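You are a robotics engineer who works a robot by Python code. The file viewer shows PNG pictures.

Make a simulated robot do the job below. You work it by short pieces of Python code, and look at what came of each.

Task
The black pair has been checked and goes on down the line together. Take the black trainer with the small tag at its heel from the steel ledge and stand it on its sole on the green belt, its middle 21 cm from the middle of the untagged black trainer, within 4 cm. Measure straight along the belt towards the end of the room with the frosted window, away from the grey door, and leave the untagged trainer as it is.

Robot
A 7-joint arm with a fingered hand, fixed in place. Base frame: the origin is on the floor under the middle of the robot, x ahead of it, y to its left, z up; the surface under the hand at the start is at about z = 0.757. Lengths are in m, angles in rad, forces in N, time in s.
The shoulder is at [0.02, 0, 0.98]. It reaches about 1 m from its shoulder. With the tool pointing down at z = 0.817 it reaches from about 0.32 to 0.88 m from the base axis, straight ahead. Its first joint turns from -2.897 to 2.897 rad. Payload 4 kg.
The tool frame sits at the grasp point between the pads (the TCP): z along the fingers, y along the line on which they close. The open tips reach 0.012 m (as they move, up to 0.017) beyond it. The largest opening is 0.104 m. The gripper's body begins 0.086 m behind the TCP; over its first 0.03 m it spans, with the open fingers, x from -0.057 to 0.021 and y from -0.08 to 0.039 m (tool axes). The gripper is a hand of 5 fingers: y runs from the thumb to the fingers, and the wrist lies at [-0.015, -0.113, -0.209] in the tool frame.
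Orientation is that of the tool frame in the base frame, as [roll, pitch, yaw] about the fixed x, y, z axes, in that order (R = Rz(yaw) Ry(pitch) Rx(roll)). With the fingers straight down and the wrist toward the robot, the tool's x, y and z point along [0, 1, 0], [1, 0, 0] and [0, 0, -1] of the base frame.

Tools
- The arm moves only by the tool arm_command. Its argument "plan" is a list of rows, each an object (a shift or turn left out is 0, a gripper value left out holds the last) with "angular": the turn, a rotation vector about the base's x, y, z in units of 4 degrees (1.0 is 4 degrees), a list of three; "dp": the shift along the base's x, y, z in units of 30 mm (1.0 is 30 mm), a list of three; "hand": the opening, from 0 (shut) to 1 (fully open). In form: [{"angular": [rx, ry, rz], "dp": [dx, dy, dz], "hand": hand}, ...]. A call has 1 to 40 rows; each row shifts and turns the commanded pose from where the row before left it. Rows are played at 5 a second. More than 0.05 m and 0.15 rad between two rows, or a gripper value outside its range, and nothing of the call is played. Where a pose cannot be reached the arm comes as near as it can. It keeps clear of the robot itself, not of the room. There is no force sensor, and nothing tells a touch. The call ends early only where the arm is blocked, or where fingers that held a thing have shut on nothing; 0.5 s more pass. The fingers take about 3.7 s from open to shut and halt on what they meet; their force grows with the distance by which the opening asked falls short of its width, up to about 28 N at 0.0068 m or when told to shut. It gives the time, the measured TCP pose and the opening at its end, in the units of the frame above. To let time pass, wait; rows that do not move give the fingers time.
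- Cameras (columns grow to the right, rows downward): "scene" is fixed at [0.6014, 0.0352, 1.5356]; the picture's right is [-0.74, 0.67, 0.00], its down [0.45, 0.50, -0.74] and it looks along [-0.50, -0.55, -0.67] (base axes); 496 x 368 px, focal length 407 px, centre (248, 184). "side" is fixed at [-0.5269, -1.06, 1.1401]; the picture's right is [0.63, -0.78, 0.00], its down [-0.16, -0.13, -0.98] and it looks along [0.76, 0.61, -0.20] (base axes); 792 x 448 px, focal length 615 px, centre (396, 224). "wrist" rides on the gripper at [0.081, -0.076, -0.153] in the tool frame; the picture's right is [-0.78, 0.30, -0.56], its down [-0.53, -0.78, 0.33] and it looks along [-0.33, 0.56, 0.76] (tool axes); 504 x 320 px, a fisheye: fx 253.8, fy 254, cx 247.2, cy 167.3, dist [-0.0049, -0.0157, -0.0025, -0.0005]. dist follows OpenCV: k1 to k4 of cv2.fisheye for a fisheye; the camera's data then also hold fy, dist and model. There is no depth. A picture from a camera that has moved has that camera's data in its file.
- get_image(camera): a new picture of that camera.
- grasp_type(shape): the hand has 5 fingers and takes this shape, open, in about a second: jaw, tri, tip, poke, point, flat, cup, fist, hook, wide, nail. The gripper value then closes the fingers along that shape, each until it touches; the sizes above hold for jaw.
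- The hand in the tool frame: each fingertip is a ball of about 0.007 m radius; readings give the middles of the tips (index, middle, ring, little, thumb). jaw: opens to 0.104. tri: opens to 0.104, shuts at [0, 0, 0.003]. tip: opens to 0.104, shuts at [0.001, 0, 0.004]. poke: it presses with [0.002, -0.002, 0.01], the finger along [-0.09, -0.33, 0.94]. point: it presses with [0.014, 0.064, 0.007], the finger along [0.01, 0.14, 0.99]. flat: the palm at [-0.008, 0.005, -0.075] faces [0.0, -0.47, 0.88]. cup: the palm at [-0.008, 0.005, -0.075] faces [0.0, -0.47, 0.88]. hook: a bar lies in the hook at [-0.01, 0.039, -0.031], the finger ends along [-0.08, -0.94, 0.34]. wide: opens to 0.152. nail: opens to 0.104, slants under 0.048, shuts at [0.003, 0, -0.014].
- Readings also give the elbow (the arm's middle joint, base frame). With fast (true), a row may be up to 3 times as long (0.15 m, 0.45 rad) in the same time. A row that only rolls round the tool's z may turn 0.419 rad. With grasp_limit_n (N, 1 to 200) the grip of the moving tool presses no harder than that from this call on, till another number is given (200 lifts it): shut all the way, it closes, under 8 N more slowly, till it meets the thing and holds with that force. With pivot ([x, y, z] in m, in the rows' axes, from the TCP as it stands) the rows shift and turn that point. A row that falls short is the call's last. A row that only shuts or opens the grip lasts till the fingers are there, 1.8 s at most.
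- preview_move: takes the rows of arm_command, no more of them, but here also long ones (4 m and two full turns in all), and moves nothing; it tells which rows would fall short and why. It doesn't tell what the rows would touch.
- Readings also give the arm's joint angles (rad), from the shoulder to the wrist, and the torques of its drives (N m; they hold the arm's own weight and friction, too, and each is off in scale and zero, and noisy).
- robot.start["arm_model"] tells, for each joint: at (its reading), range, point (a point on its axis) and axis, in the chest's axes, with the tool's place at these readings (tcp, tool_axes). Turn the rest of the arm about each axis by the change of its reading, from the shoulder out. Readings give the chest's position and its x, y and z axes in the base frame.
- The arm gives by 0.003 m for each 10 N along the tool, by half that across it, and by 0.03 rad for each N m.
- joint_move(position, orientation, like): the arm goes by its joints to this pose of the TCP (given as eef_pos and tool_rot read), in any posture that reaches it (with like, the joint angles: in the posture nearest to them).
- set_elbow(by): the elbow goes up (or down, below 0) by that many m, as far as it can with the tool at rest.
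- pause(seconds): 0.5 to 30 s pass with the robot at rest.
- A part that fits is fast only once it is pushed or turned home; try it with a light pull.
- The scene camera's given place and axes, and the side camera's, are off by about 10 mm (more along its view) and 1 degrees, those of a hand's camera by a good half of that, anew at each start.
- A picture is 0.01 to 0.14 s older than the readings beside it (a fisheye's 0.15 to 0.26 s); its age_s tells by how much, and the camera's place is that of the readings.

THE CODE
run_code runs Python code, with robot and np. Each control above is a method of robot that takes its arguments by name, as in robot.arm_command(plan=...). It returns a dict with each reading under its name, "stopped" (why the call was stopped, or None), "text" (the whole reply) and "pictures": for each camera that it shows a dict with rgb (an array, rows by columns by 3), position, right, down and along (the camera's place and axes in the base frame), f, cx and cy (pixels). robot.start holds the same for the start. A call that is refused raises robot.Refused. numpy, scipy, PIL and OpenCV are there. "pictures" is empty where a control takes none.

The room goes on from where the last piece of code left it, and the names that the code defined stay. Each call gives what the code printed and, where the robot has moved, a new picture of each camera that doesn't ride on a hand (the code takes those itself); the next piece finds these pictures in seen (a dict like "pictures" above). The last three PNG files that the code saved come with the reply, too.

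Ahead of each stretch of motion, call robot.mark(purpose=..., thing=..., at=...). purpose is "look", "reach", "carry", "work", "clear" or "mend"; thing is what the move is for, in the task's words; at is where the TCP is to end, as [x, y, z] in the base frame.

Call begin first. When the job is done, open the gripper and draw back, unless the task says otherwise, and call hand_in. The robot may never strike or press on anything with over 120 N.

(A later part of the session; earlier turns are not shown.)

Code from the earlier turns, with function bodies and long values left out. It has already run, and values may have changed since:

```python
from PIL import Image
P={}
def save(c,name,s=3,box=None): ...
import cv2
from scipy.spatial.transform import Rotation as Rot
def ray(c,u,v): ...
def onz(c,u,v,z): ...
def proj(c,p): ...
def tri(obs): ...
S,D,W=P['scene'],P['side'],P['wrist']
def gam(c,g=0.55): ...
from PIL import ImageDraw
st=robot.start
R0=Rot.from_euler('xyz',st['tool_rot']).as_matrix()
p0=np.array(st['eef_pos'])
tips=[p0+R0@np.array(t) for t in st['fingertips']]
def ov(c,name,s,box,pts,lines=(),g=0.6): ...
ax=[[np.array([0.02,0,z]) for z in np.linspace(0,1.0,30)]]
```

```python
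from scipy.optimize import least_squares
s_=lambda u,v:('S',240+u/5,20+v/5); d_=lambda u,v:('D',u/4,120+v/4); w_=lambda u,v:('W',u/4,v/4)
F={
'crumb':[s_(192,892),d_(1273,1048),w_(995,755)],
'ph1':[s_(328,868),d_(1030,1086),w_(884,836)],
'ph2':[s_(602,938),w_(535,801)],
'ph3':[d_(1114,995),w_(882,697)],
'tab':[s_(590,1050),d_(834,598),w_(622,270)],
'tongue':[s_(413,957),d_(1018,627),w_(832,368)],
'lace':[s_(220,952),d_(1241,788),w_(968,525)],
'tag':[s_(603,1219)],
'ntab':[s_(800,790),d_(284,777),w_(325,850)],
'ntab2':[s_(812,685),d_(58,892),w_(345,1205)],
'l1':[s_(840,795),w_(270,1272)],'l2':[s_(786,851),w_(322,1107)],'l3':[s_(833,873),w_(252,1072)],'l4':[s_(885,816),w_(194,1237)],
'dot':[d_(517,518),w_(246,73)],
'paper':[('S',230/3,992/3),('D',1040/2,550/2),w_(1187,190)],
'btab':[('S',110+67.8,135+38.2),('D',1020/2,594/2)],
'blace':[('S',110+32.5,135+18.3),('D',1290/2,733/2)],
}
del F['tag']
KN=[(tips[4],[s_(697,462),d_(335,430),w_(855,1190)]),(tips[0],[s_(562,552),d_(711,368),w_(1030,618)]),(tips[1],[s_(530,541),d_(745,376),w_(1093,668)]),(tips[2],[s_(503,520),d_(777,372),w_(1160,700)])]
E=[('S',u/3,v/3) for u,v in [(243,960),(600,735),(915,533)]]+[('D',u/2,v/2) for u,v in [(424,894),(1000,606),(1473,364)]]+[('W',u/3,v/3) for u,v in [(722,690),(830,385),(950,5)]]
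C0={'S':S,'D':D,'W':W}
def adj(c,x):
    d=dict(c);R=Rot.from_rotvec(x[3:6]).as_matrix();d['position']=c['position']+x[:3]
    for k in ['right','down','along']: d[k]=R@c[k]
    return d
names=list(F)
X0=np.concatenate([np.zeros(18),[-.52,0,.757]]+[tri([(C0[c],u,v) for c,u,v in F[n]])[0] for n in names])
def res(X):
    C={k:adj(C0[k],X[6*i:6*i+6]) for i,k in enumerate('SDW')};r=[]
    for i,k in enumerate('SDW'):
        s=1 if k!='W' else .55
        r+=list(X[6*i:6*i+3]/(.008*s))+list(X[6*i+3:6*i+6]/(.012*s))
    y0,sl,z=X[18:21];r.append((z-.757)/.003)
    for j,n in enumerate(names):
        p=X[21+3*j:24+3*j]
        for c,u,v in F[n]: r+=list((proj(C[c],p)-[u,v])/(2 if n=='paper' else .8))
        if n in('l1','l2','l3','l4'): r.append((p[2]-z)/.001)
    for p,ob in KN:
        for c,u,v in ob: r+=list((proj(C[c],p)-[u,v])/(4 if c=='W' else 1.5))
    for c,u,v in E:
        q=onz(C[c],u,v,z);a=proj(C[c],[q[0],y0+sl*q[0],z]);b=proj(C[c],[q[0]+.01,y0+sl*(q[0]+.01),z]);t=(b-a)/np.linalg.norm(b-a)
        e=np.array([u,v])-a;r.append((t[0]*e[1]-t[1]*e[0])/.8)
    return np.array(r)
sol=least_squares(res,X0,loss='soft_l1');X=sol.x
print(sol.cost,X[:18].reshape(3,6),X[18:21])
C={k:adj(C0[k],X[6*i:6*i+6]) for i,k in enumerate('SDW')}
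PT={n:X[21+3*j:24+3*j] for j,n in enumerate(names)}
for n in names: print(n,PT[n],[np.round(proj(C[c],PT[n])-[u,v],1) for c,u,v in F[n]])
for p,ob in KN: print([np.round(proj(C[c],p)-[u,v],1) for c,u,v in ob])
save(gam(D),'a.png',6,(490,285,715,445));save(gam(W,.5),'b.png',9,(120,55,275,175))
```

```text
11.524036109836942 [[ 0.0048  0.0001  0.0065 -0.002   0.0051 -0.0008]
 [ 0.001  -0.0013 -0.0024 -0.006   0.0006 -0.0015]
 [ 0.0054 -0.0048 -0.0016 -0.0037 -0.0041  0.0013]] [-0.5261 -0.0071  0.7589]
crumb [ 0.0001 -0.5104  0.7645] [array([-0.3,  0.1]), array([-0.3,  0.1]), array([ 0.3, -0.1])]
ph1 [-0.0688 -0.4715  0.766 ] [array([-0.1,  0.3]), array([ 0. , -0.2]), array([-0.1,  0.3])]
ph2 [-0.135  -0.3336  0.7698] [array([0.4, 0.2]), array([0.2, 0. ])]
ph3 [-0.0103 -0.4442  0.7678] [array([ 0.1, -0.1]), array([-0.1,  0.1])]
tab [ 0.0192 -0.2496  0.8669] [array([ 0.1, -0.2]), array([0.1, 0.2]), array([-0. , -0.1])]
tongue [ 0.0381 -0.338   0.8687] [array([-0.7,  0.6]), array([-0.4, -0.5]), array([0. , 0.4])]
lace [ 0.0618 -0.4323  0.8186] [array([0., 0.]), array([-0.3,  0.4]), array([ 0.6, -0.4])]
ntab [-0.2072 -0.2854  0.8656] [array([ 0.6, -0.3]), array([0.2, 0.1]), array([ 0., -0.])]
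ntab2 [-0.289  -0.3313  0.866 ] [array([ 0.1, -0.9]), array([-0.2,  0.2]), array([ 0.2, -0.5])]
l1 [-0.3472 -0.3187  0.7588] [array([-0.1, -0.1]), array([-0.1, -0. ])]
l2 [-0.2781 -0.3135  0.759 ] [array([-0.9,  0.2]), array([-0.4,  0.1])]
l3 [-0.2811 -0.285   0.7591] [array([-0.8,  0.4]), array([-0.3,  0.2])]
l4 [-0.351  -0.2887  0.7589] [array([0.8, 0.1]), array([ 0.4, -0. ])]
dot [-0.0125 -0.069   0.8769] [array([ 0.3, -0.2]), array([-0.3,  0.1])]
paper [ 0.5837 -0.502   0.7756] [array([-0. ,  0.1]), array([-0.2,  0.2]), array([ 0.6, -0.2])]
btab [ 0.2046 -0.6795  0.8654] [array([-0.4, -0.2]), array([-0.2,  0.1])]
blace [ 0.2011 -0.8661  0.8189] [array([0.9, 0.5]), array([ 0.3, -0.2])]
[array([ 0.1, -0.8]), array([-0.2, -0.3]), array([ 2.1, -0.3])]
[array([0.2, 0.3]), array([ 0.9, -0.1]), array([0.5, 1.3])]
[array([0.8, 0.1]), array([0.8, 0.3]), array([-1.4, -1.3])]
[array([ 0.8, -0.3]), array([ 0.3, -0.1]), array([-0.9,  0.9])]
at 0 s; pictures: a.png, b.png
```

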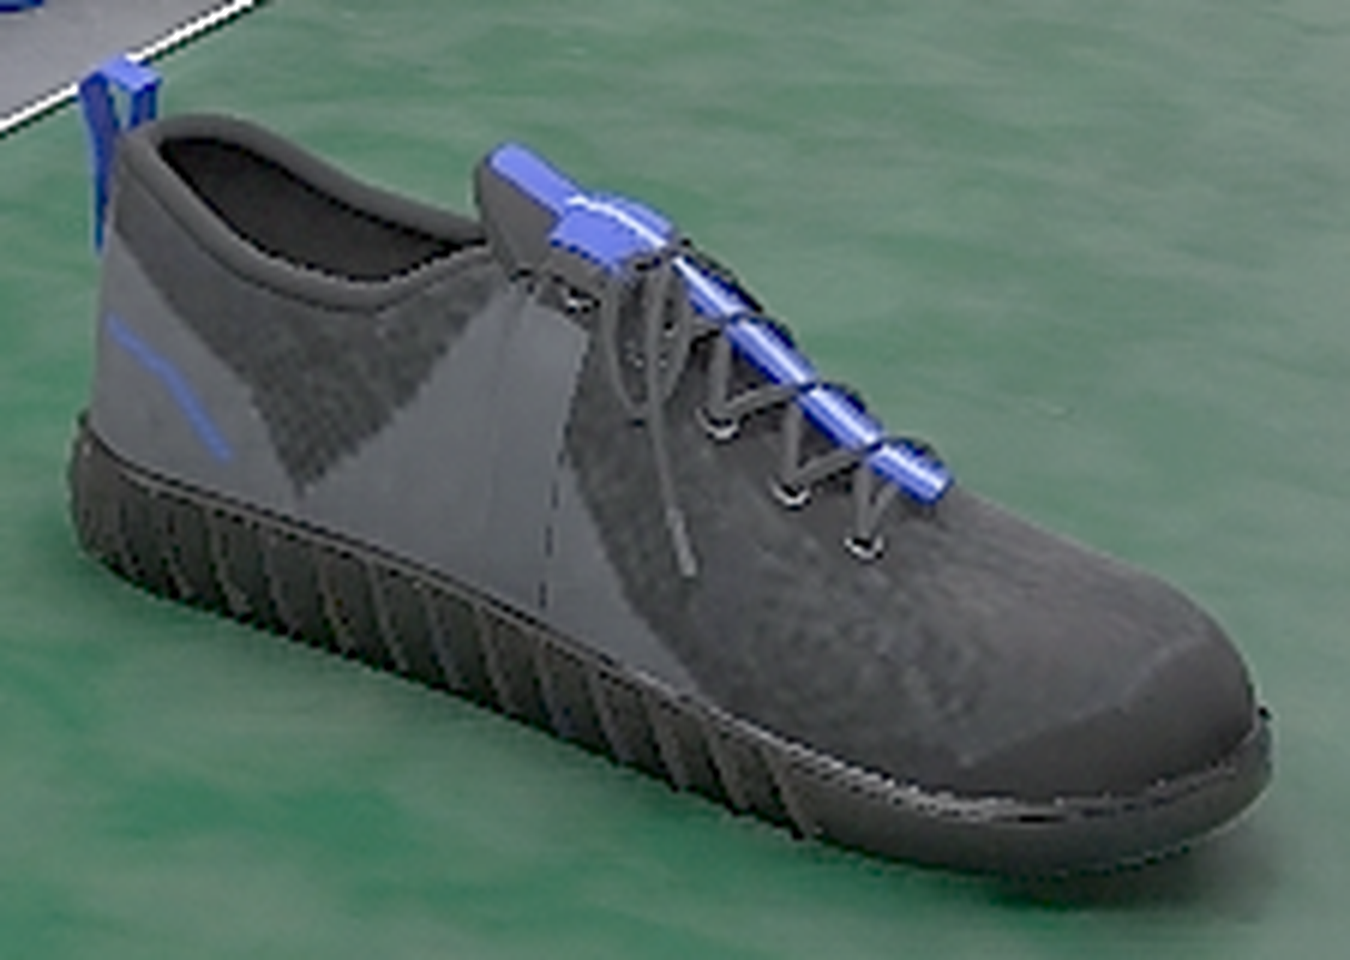

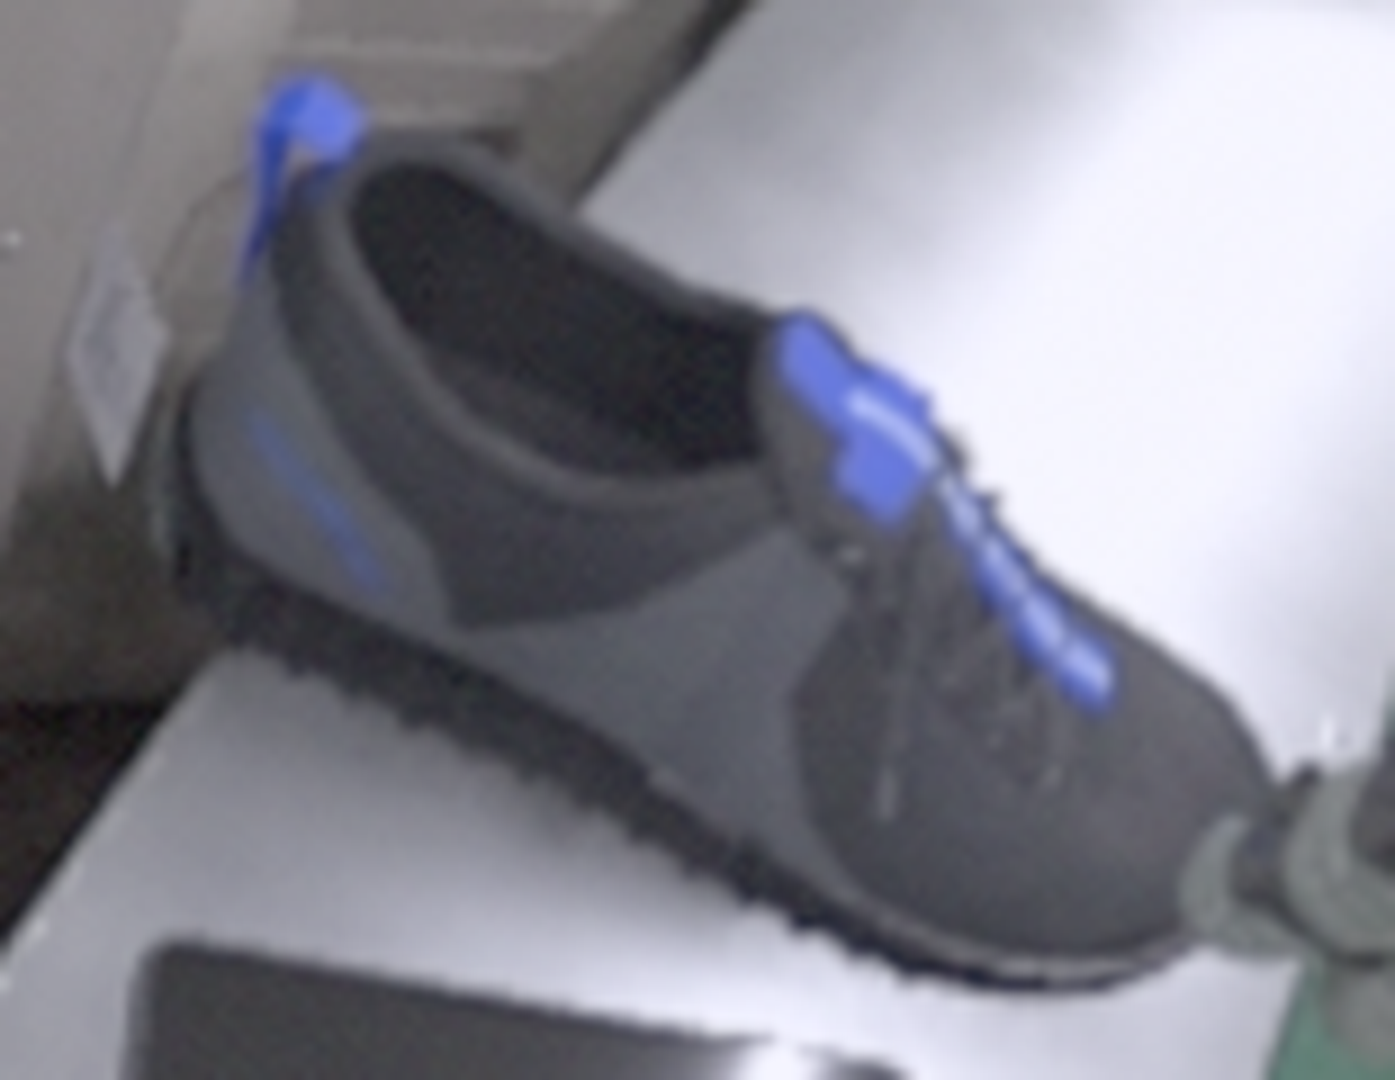

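```python
Sc,Dc,Wc=C['S'],C['D'],C['W']
zs=0.758
O=np.array([*PT['tab'][:2],zs]);a=PT['lace']-PT['tab'];a[2]=0;a/=np.linalg.norm(a);b=np.array([-a[1],a[0],0]);Z=np.array([0,0,1.])
print(a,b,np.degrees(np.arctan2(a[0],-a[1])))
loc=lambda p:np.array([(p-O)@a,(p-O)@b,p[2]-zs])
dd=lambda u,v:(Dc,180+u/6,250+v/6); ww=lambda u,v:(Wc,120+u/9,55+v/9); ss=lambda u,v:(Sc,245+u/8,180+v/8)
for n,o,s in [('V',[dd(287,462),ww(455,628)],ss(607,537)),('stripe',[dd(236,445),ww(382,592)],ss(665,557)),('collar',[dd(320,285),ww(570,482)],ss(660,440)),('lacetip',[dd(555,490),ww(886,820)],ss(338,400)),('paneltop',[dd(430,265),ww(790,530)],ss(525,325)),('panelfront',[dd(467,390),ww(795,700)],ss(445,385)),('panel low front',[dd(578,597),ww(850,900)],ss(345,442))]:
    p,e=tri(o);print(n,loc(p),e,'other side',loc(onz(*s,p[2])))
print('sole bottom -x side',[loc(onz(*dd(u,v),zs)) for u,v in [(180,565),(300,595),(400,625),(500,655),(640,695),(760,700)]])
print('sole bottom wrist',[loc(onz(*ww(u,v),zs)) for u,v in [(235,645),(400,720),(600,810),(750,900),(900,975)]])
print('sole bottom +x side',[loc(onz(*ss(u,v),zs)) for u,v in [(740,675),(600,620),(480,560),(360,510),(240,470)]])
print('toe',loc(onz(*dd(1045,550),zs+.028)),loc(onz(*ss(112,270),zs+.028)),loc(onz(*ss(150,212),zs+.033)))
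print('heel',loc(onz(*ss(868,570),zs+.028)))
# top-view rectification
def top(c,z,x0,x1,y0,y1,s=2000):
    xs=np.arange(x0,x1,1/s);ys=np.arange(y1,y0,-1/s);Xg,Yg=np.meshgrid(xs,ys)
    q=np.stack([Xg,Yg,np.full_like(Xg,z)],-1)-c['position'];qx,qy,qz=q@c['right'],q@c['down'],q@c['along']
    if 'dist' in c:
        r=np.hypot(qx,qy);th=np.arctan2(r,qz);k=c['dist'];td=th*(1+k[0]*th**2+k[1]*th**4+k[2]*th**6+k[3]*th**8)
        U=c['cx']+c['f']*td*qx/r;V=c['cy']+c['fy']*td*qy/r
    else: U=c['cx']+c['f']*qx/qz;V=c['cy']+c['f']*qy/qz
    return cv2.remap(gam(c)['rgb'],(U-.5).astype(np.float32),(V-.5).astype(np.float32),cv2.INTER_CUBIC)
def toolR(head,tilt,roll=0):
    # head: shoe heading from -y toward +x; tilt: fingers lean toward the toe; roll: fingers lean toward the finger side
    Rb=np.array([[0,1,0],[1,0,0],[0,0,-1.]]).T
    return Rot.from_euler('z',head,degrees=True).as_matrix()@Rot.from_euler('y',-roll,degrees=True).as_matrix()@Rot.from_euler('x',-tilt,degrees=True).as_matrix()@Rb
print(toolR(0,30))
def row(pa,Ra,pb,Rb,hand=None):
    r={'dp':list(map(float,(np.array(pb)-pa)/.03)),'angular':list(map(float,Rot.from_matrix(Rb@Ra.T).as_rotvec()/np.radians(4)))}
    if hand is not None:r['hand']=float(hand)
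    return r
for tilt in (15,20,25,30,35):
    g=O+a*.10+Z*.045;Rg=toolR(13,tilt);t=np.array([PT['btab'][0]+.21-.002,PT['btab'][1]-.10,g[2]]);Rt=toolR(-1,tilt)
    w=t+Rt@[-.015,-.113,-.209]
    pl=[row(p0,R0,g+Z*.12,Rg),row(g+Z*.12,Rg,g,Rg),row(g,Rg,g+Z*.06,Rg),row(g+Z*.06,Rg,t+Z*.06,Rt),row(t+Z*.06,Rt,t,Rt)]
    print(tilt,np.linalg.norm(w-[.02,0,.98]),robot.preview_move(plan=pl)['text'])
```

```text
[ 0.227  -0.9739  0.    ] [0.9739 0.227  0.    ] 13.120928398736435
V [ 0.0637 -0.0351  0.0367] [0.0001, 0.0001] other side [0.0652 0.0329 0.0367]
stripe [ 0.0481 -0.0356  0.0388] [0.0001, 0.0001] other side [0.0473 0.0316 0.0388]
collar [ 0.0682 -0.0258  0.0803] [0.001, 0.001] other side [0.0569 0.0278 0.0803]
lacetip [ 0.1524 -0.0433  0.0478] [0.0, 0.0] other side [0.153  0.041  0.0478]
paneltop [ 0.1047 -0.0262  0.0922] [0.0006, 0.0006] other side [0.1055 0.0208 0.0922]
panelfront [ 0.123  -0.0386  0.066 ] [0.0008, 0.0008] other side [0.1228 0.0325 0.066 ]
panel low front [ 0.1593 -0.0465  0.0225] [0.0009, 0.0009] other side [0.1526 0.0342 0.0225]
sole bottom -x side [array([ 0.0227, -0.031 ,  0.    ]), array([ 0.0632, -0.0325,  0.    ]), array([ 0.0977, -0.0361,  0.    ]), array([ 0.131 , -0.0395,  0.    ]), array([ 0.1749, -0.0433,  0.    ]), array([ 0.202, -0.033,  0.   ])]
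sole bottom wrist [array([ 0.0281, -0.0345,  0.    ]), array([ 0.0647, -0.0357,  0.    ]), array([ 0.1098, -0.037 ,  0.    ]), array([ 0.1459, -0.0431,  0.    ]), array([ 0.1824, -0.046 ,  0.    ])]
sole bottom +x side [array([0.019 , 0.0276, 0.    ]), array([0.0624, 0.0332, 0.    ]), array([ 0.1032,  0.0337, -0.    ]), array([0.1433, 0.0377, 0.    ]), array([0.1825, 0.0453, 0.    ])]
toe [0.2514 0.0175 0.028 ] [0.2493 0.0186 0.028 ] [ 0.2511 -0.0062  0.033 ]
heel [-0.0011 -0.007   0.028 ]
[[ 0.     1.     0.   ]
 [ 0.866  0.    -0.5  ]
 [-0.5    0.    -0.866]]
15 0.7899275110238293 would fall short: row 4, 5 (row 4: joint 4 at its end (1 is at the shoulder); short by 0.037 m and 0.017 rad; no clear posture reaches the last pose from here; it does with the tool turned by [-0.524, 0.017, 0.0] rad about the base axes)
fingertips at the last pose, as now bent (base frame): [[0.471, -0.774, 0.799], [0.472, -0.791, 0.803], [0.472, -0.807, 0.811], [0.47, -0.816, 0.833], [0.354, -0.778, 0.802]]
20 0.7733101064458705 would fall short: row 4, 5 (row 4: joint 4 at its end (1 is at the shoulder); short by 0.018 m and 0.0 rad; no clear posture reaches the last pose from here; it does with the tool turned by [-0.524, 0.017, 0.0] rad about the base axes)
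fingertips at the last pose, as now bent (base frame): [[0.471, -0.775, 0.799], [0.472, -0.791, 0.804], [0.472, -0.806, 0.813], [0.47, -0.813, 0.836], [0.354, -0.778, 0.802]]
25 0.7571323115989471 every row is in reach
fingertips at the last pose, as now bent (base frame): [[0.471, -0.775, 0.799], [0.472, -0.791, 0.805], [0.472, -0.805, 0.816], [0.47, -0.81, 0.839], [0.354, -0.778, 0.802]]
30 0.7415499677135675 would fall short: row 2, 3 (row 2: the arm would meet the robot's body; short by 0.034 m and 0.0 rad; another posture of the arm reaches the last pose)
fingertips at the last pose, as now bent (base frame): [[0.471, -0.776, 0.798], [0.472, -0.791, 0.806], [0.472, -0.804, 0.818], [0.47, -0.807, 0.842], [0.354, -0.778, 0.802]]
35 0.7267236772506439 would fall short: row 2, 3, 4 (row 2: joint 1, 7 at its end (1 is at the shoulder); short by 0.101 m and 0.017 rad; another posture of the arm reaches the last pose)
fingertips at the last pose, as now bent (base frame): [[0.471, -0.776, 0.798], [0.472, -0.791, 0.807], [0.472, -0.802, 0.82], [0.47, -0.804, 0.844], [0.354, -0.779, 0.802]]
at 0 s; pictures: scene, side
```

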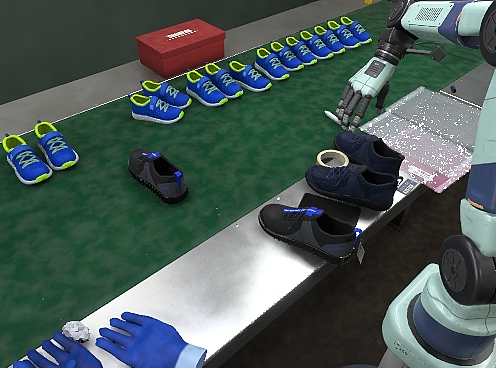

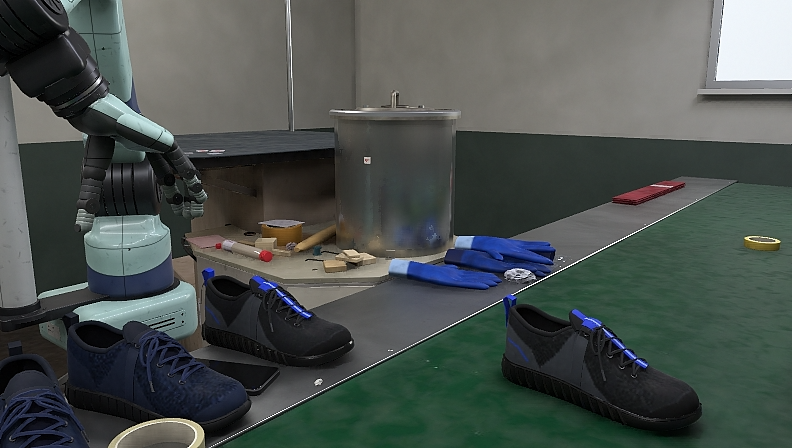

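```python
from scipy.spatial.transform import Slerp
def bez(ctrl,n,ease=True):
    ctrl=[np.array(c,float) for c in ctrl]
    def B(t):
        q=ctrl
        while len(q)>1:q=[(1-t)*q[i]+t*q[i+1] for i in range(len(q)-1)]
        return q[0]
    ts=np.linspace(0,1,400);ps=np.array([B(t) for t in ts]);s=np.r_[0,np.cumsum(np.linalg.norm(np.diff(ps,axis=0),axis=1))]
    u=np.arange(1,n+1)/n
    if ease:u=.7*(3*u**2-2*u**3)+.3*u
    return [B(np.interp(x*s[-1],s,ts)) for x in u],u
def path(ctrl,Ra,Rb,n,rot_by=1.0,rot_from=0.,hand=None,ease=True):
    ps,u=bez(ctrl,n,ease);sl=Slerp([0,1],Rot.from_matrix([Ra,Rb]));rows=[];pp,Rp=np.array(ctrl[0],float),Ra
    for p,x in zip(ps,u):
        R=sl(float(np.clip((x-rot_from)/(rot_by-rot_from),0,1))).as_matrix();rows.append(row(pp,Rp,p,R,hand));pp,Rp=p,R
    return rows
for tilt,roll in [(25,0),(27,0),(29,0),(25,5),(27,4),(28,5),(30,5),(25,8),(28,8)]:
    aa=.10
    g=O+a*aa-b*.0015+Z*.051;Rg=toolR(13,tilt,roll);t=np.array([PT['btab'][0]+.21-.002,PT['btab'][1]-aa,g[2]]);Rt=toolR(-1,tilt,roll)
    w=t+Rt@[-.015,-.113,-.209];pre=g+Z*.095
    pl=path([p0,pre+Z*.1,pre],R0,Rg,10,.8)+path([pre,g],Rg,Rg,6)+path([g,g+Z*.06],Rg,Rg,3)+path([g+Z*.06,g+[.1,-.03,.1],[.42,-.45,.92],t+Z*.04],Rg,Rt,16)+path([t+Z*.04,t],Rt,Rt,3)
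    print(tilt,roll,round(np.linalg.norm(w-[.02,0,.98]),4),g+Rg@[-.015,-.113,-.209],robot.preview_move(plan=pl)['text'].split('\n')[0])
```

```text
25 0 0.7573 [-0.0865 -0.2999  1.0048] every row is in reach
27 0 0.751 [-0.088  -0.2933  1.002 ] every row is in reach
29 0 0.7447 [-0.0895 -0.2868  0.9991] would fall short: row 15, 16 (row 15: the arm would meet the robot's body; short by 0.007 m and 0.0 rad; another posture of the arm reaches the last pose)
25 5 0.7507 [-0.1027 -0.3037  0.9942] every row is in reach
27 4 0.7457 [-0.1009 -0.2963  0.9937] every row is in reach
28 5 0.7414 [-0.1046 -0.2937  0.99  ] would fall short: row 15, 16 (row 15: the arm would meet the robot's body; short by 0.007 m and 0.0 rad; another posture of the arm reaches the last pose)
30 5 0.7353 [-0.1059 -0.2872  0.9869] would fall short: row 14, 15, 16, 17 (row 14: the arm would meet the robot's body; short by 0.012 m and 0.0 rad; another posture of the arm reaches the last pose)
25 8 0.7472 [-0.112  -0.3058  0.9871] every row is in reach
28 8 0.7379 [-0.1137 -0.2958  0.983 ] would fall short: row 15, 16, 17 (row 15: the arm would meet the robot's body; short by 0.013 m and 0.0 rad; another posture of the arm reaches the last pose)
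at 0 s; pictures: scene, side
```

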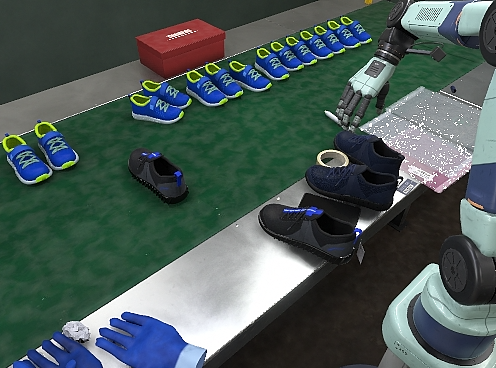

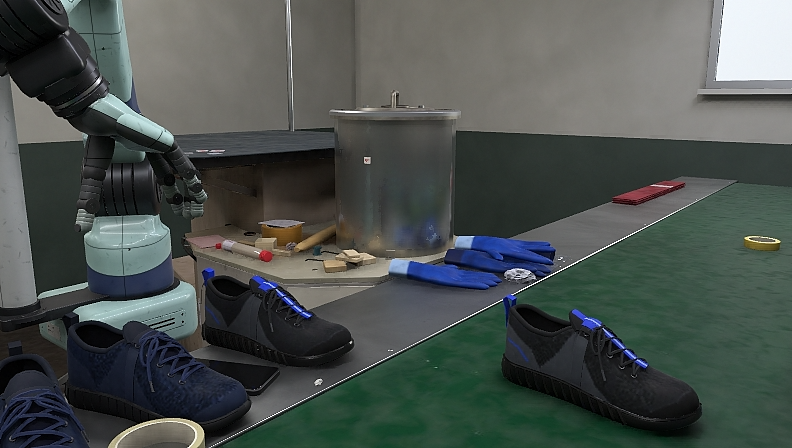

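```python
tilt,roll,aa=25,4,.10
g=O+a*aa-b*.0015+Z*.051;Rg=toolR(13,tilt,roll);pre=g+Z*.085
pl=path([p0,pre+Z*.09,pre],R0,Rg,11,.85,hand=1.0)
print(max(np.linalg.norm(r['dp'])*.03 for r in pl),max(np.linalg.norm(r['angular'])*np.radians(4) for r in pl))
pv=robot.preview_move(plan=pl+path([pre,g],Rg,Rg,6))['text'];print(pv)
assert 'every row' in pv
robot.mark(purpose='reach',thing='black trainer with the small tag at its heel',at=list(map(float,g)))
r=robot.arm_command(plan=pl);print(r['text'])
def pose(r):return np.array(r['eef_pos']),Rot.from_euler('xyz',r['tool_rot']).as_matrix()
def shots(r):
    p,R=pose(r);out={}
    for i,(k,n) in enumerate(zip('SDW',['scene','side','wrist'])):
        c=robot.get_image(camera=n)['pictures'][n];x=X[6*i:6*i+6].copy()
        if k=='W':x=np.r_[R@R0.T@x[:3],R@R0.T@x[3:]]
        out[k]=adj(c,x)
    return out
Q=shots(r);p,R=pose(r)
tg=[g+Rg@np.array(t) for t in r['fingertips']];tn=[p+R@np.array(t) for t in r['fingertips']]
L=[[u,v] for u,v in zip(tn,tg)]
ov(Q['W'],'a.png',3,(0,0,504,320),tg+[PT['tab'],PT['tongue'],PT['lace']],L)
ov(Q['S'],'b.png',5,(240,80,496,290),tg,L);ov(Q['D'],'c.png',4,(80,150,380,400),tg,L)
```

```text
0.03233238969490291 0.0703046573501567
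every row is in reach
fingertips at the last pose, as now bent (base frame): [[0.097, -0.329, 0.808], [0.101, -0.344, 0.815], [0.103, -0.358, 0.825], [0.101, -0.364, 0.849], [-0.016, -0.36, 0.803]]
time_s: 2.7
eef_pos: [0.0408, -0.3457, 0.8935]
tool_rot: [3.065, 0.438, 1.768]
finger_gap: 0.104
shape: jaw
fingertips: [[0.0056, 0.0581, 0.0026], [-0.0107, 0.0591, 0.0037], [-0.0283, 0.058, -0.0003], [-0.0432, 0.057, -0.0195], [-0.0002, -0.0591, 0.0015]]
joint angles: [2.065, 0.162, 0.127, 2.213, 0.918, 1.117, -2.876]
joint torques: [0.27, -7.08, 0.09, -4.34, 0.66, 0.57, -0.16]
elbow: [-0.0105, -0.0536, 1.3532]
joints allow a turn about the tool's z of: [1.571, -2.618]
chest position: [0.0001, 0.0001, 0.9792]
chest axes: [[1.0, 0.0, 0.0], [0.0, 1.0, 0.0], [0.0, 0.0, 1.0]]
at 3 s; pictures: scene, side, a.png, b.png, c.png
```

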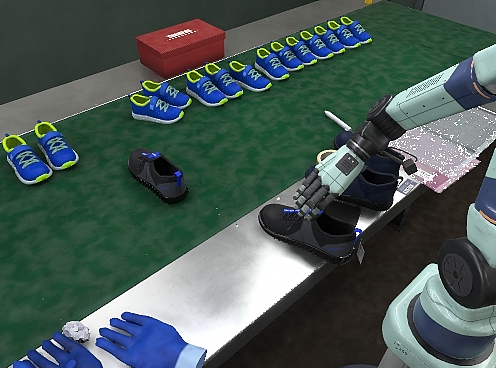

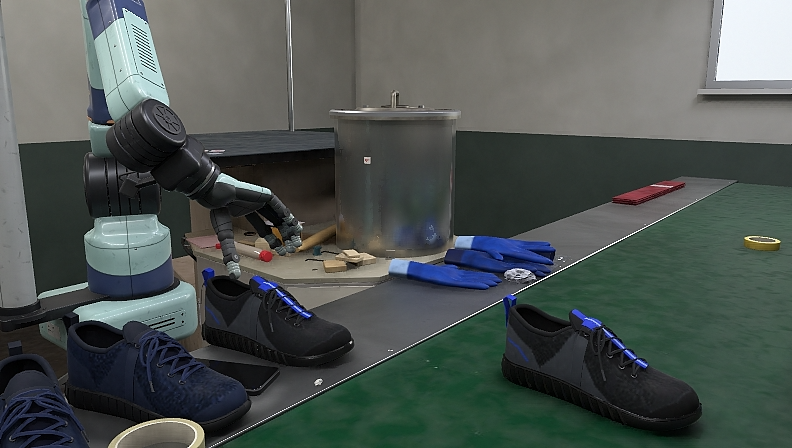

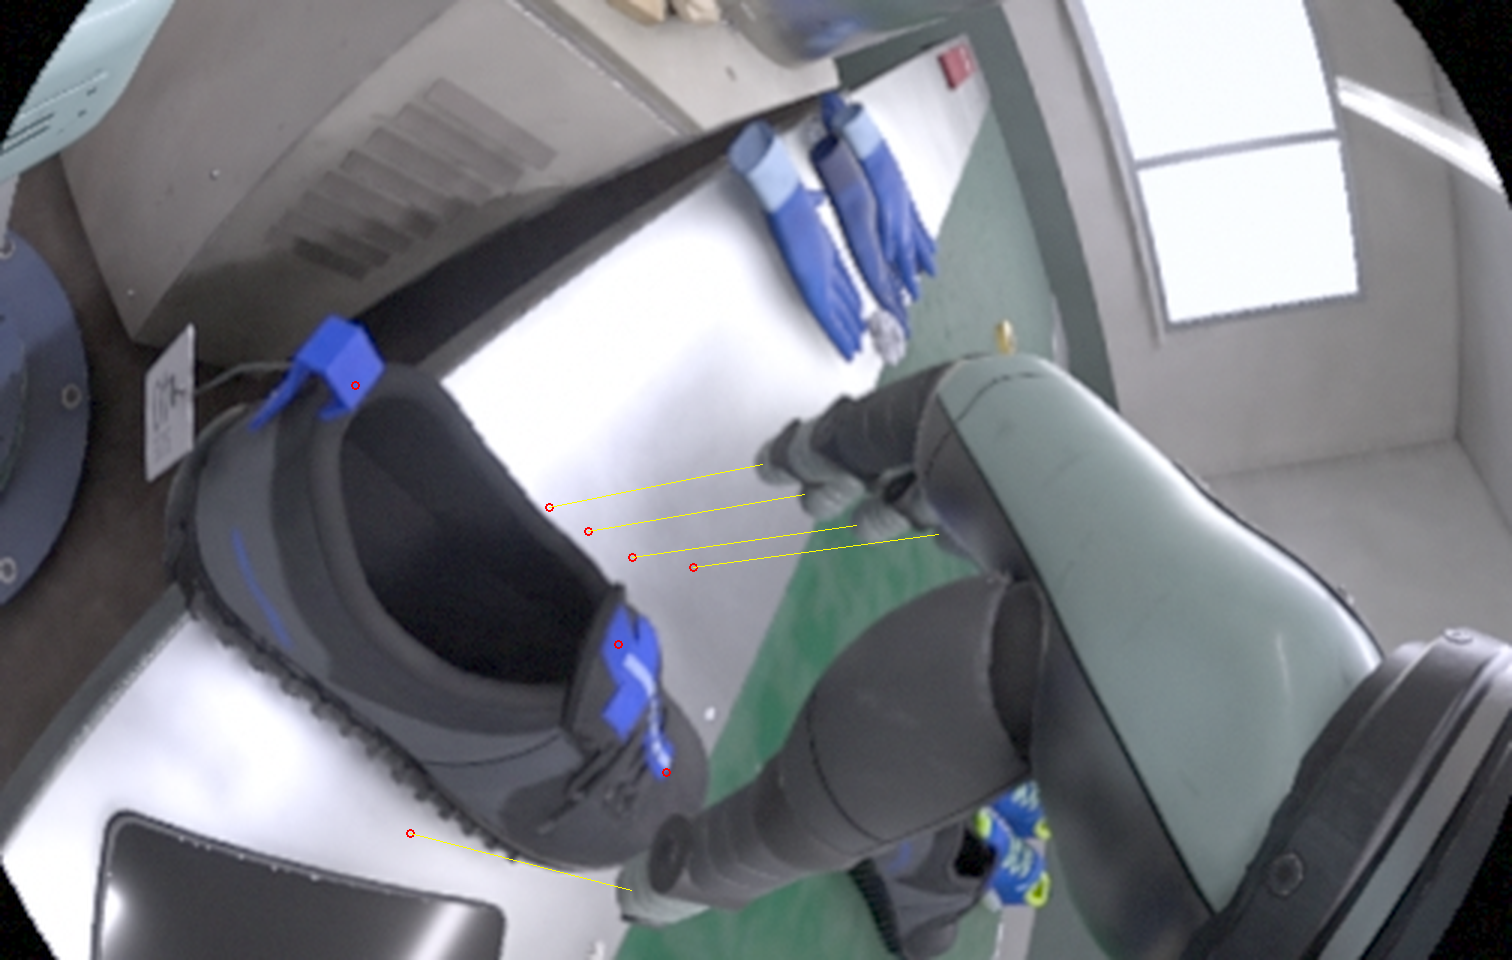

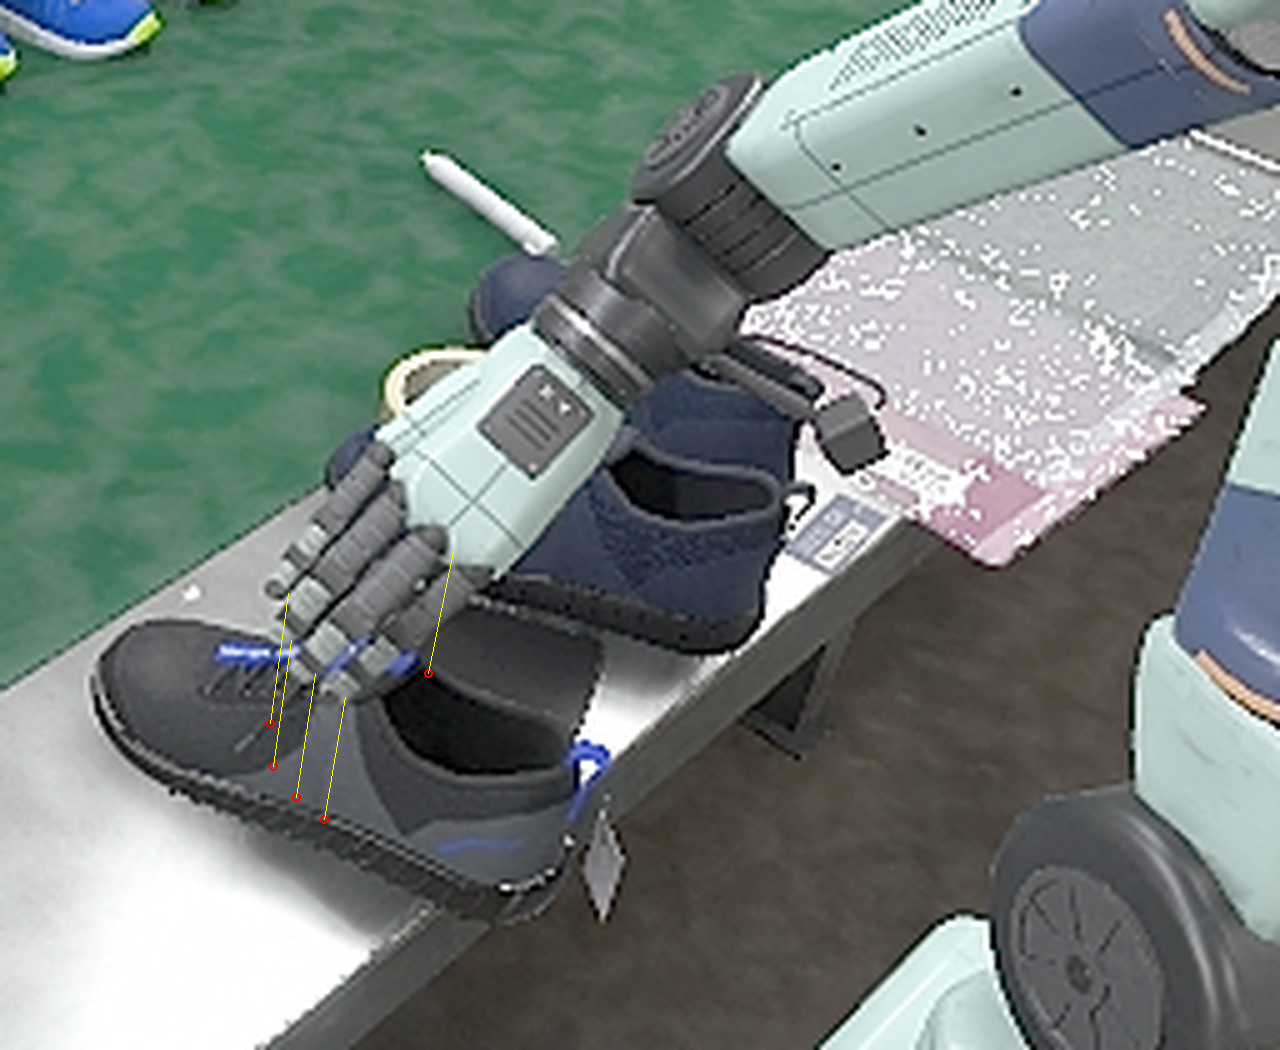

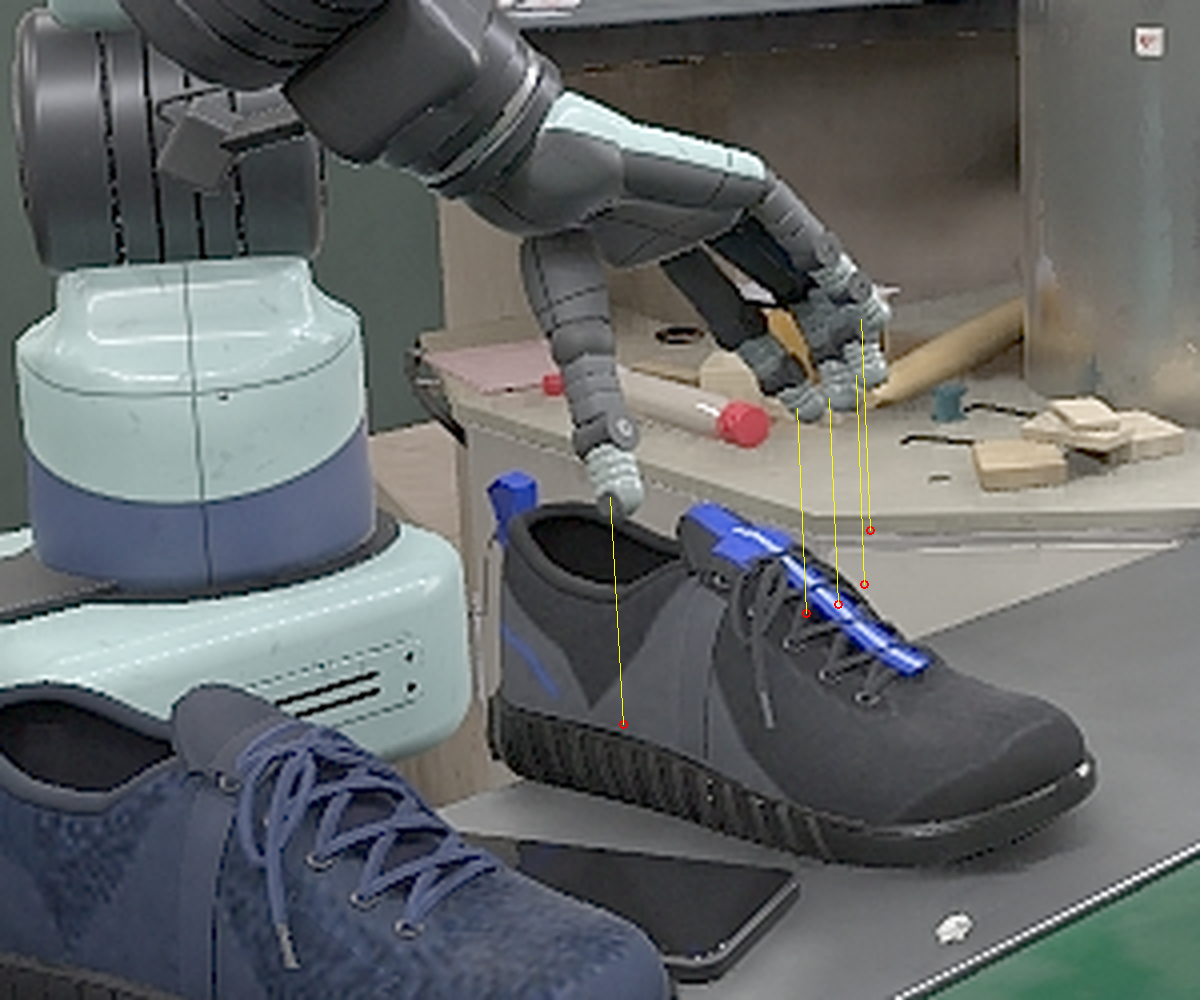

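```python
g2=g+b*.0015
pl=path([pre,g2],Rg,Rg,6,hand=1.0)
pv=robot.preview_move(plan=pl)['text'];print(pv);assert 'every row' in pv
r=robot.arm_command(plan=pl);print(r['text'])
p,R=pose(r)
if r['stopped'] is None and np.linalg.norm(p-g2)<.004:
    r=robot.arm_command(plan=[{'hand':0.0}]);print(r['text'])
Q=shots(r);p,R=pose(r)
tn=[p+R@np.array(t) for t in r['fingertips']];K=[PT['tab'],PT['tongue'],PT['lace']]
ov(Q['W'],'a.png',3,(0,0,504,320),tn+K)
ov(Q['S'],'b.png',5,(240,80,496,290),tn+K);ov(Q['D'],'c.png',4,(80,150,380,400),tn+K)
```

```text
every row is in reach
fingertips at the last pose, as now bent (base frame): [[0.098, -0.329, 0.808], [0.102, -0.344, 0.815], [0.105, -0.357, 0.825], [0.102, -0.364, 0.849], [-0.015, -0.36, 0.803]]
time_s: 4.4
eef_pos: [0.0425, -0.3453, 0.8091]
tool_rot: [3.065, 0.438, 1.768]
finger_gap: 0.104
shape: jaw
fingertips: [[0.0056, 0.0581, 0.0026], [-0.0107, 0.0591, 0.0037], [-0.0283, 0.058, -0.0003], [-0.0432, 0.057, -0.0195], [-0.0002, -0.0591, 0.0015]]
joint angles: [2.421, 0.44, 0.531, 2.26, 0.885, 0.817, -3.012]
joint torques: [0.29, -9.37, 2.53, -2.97, 0.43, 0.74, -0.11]
elbow: [-0.101, -0.1061, 1.326]
joints allow a turn about the tool's z of: [0.175, -2.967]
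chest position: [0.0001, 0.0001, 0.9792]
chest axes: [[1.0, 0.0, 0.0], [0.0, 1.0, 0.0], [0.0, 0.0, 1.0]]
time_s: 6.6
eef_pos: [0.0423, -0.3453, 0.8094]
tool_rot: [3.071, 0.437, 1.77]
finger_gap: 0.0617
shape: jaw
fingertips: [[0.0064, 0.0389, 0.0045], [-0.0116, 0.0414, 0.004], [-0.028, 0.0384, 0.0], [-0.0431, 0.036, -0.0123], [0.0014, -0.0414, 0.0033]]
joint angles: [2.419, 0.436, 0.531, 2.262, 0.887, 0.815, -3.012]
joint torques: [-1.04, -8.69, 3.42, -1.65, 0.67, 1.14, 0.04]
elbow: [-0.0972, -0.1058, 1.3238]
joints allow a turn about the tool's z of: [0.175, -2.967]
chest position: [0.0001, 0.0001, 0.9792]
chest axes: [[1.0, 0.0, 0.0], [0.0, 1.0, 0.0], [0.0, 0.0, 1.0]]
at 7 s; pictures: scene, side, a.png, b.png, c.png
```

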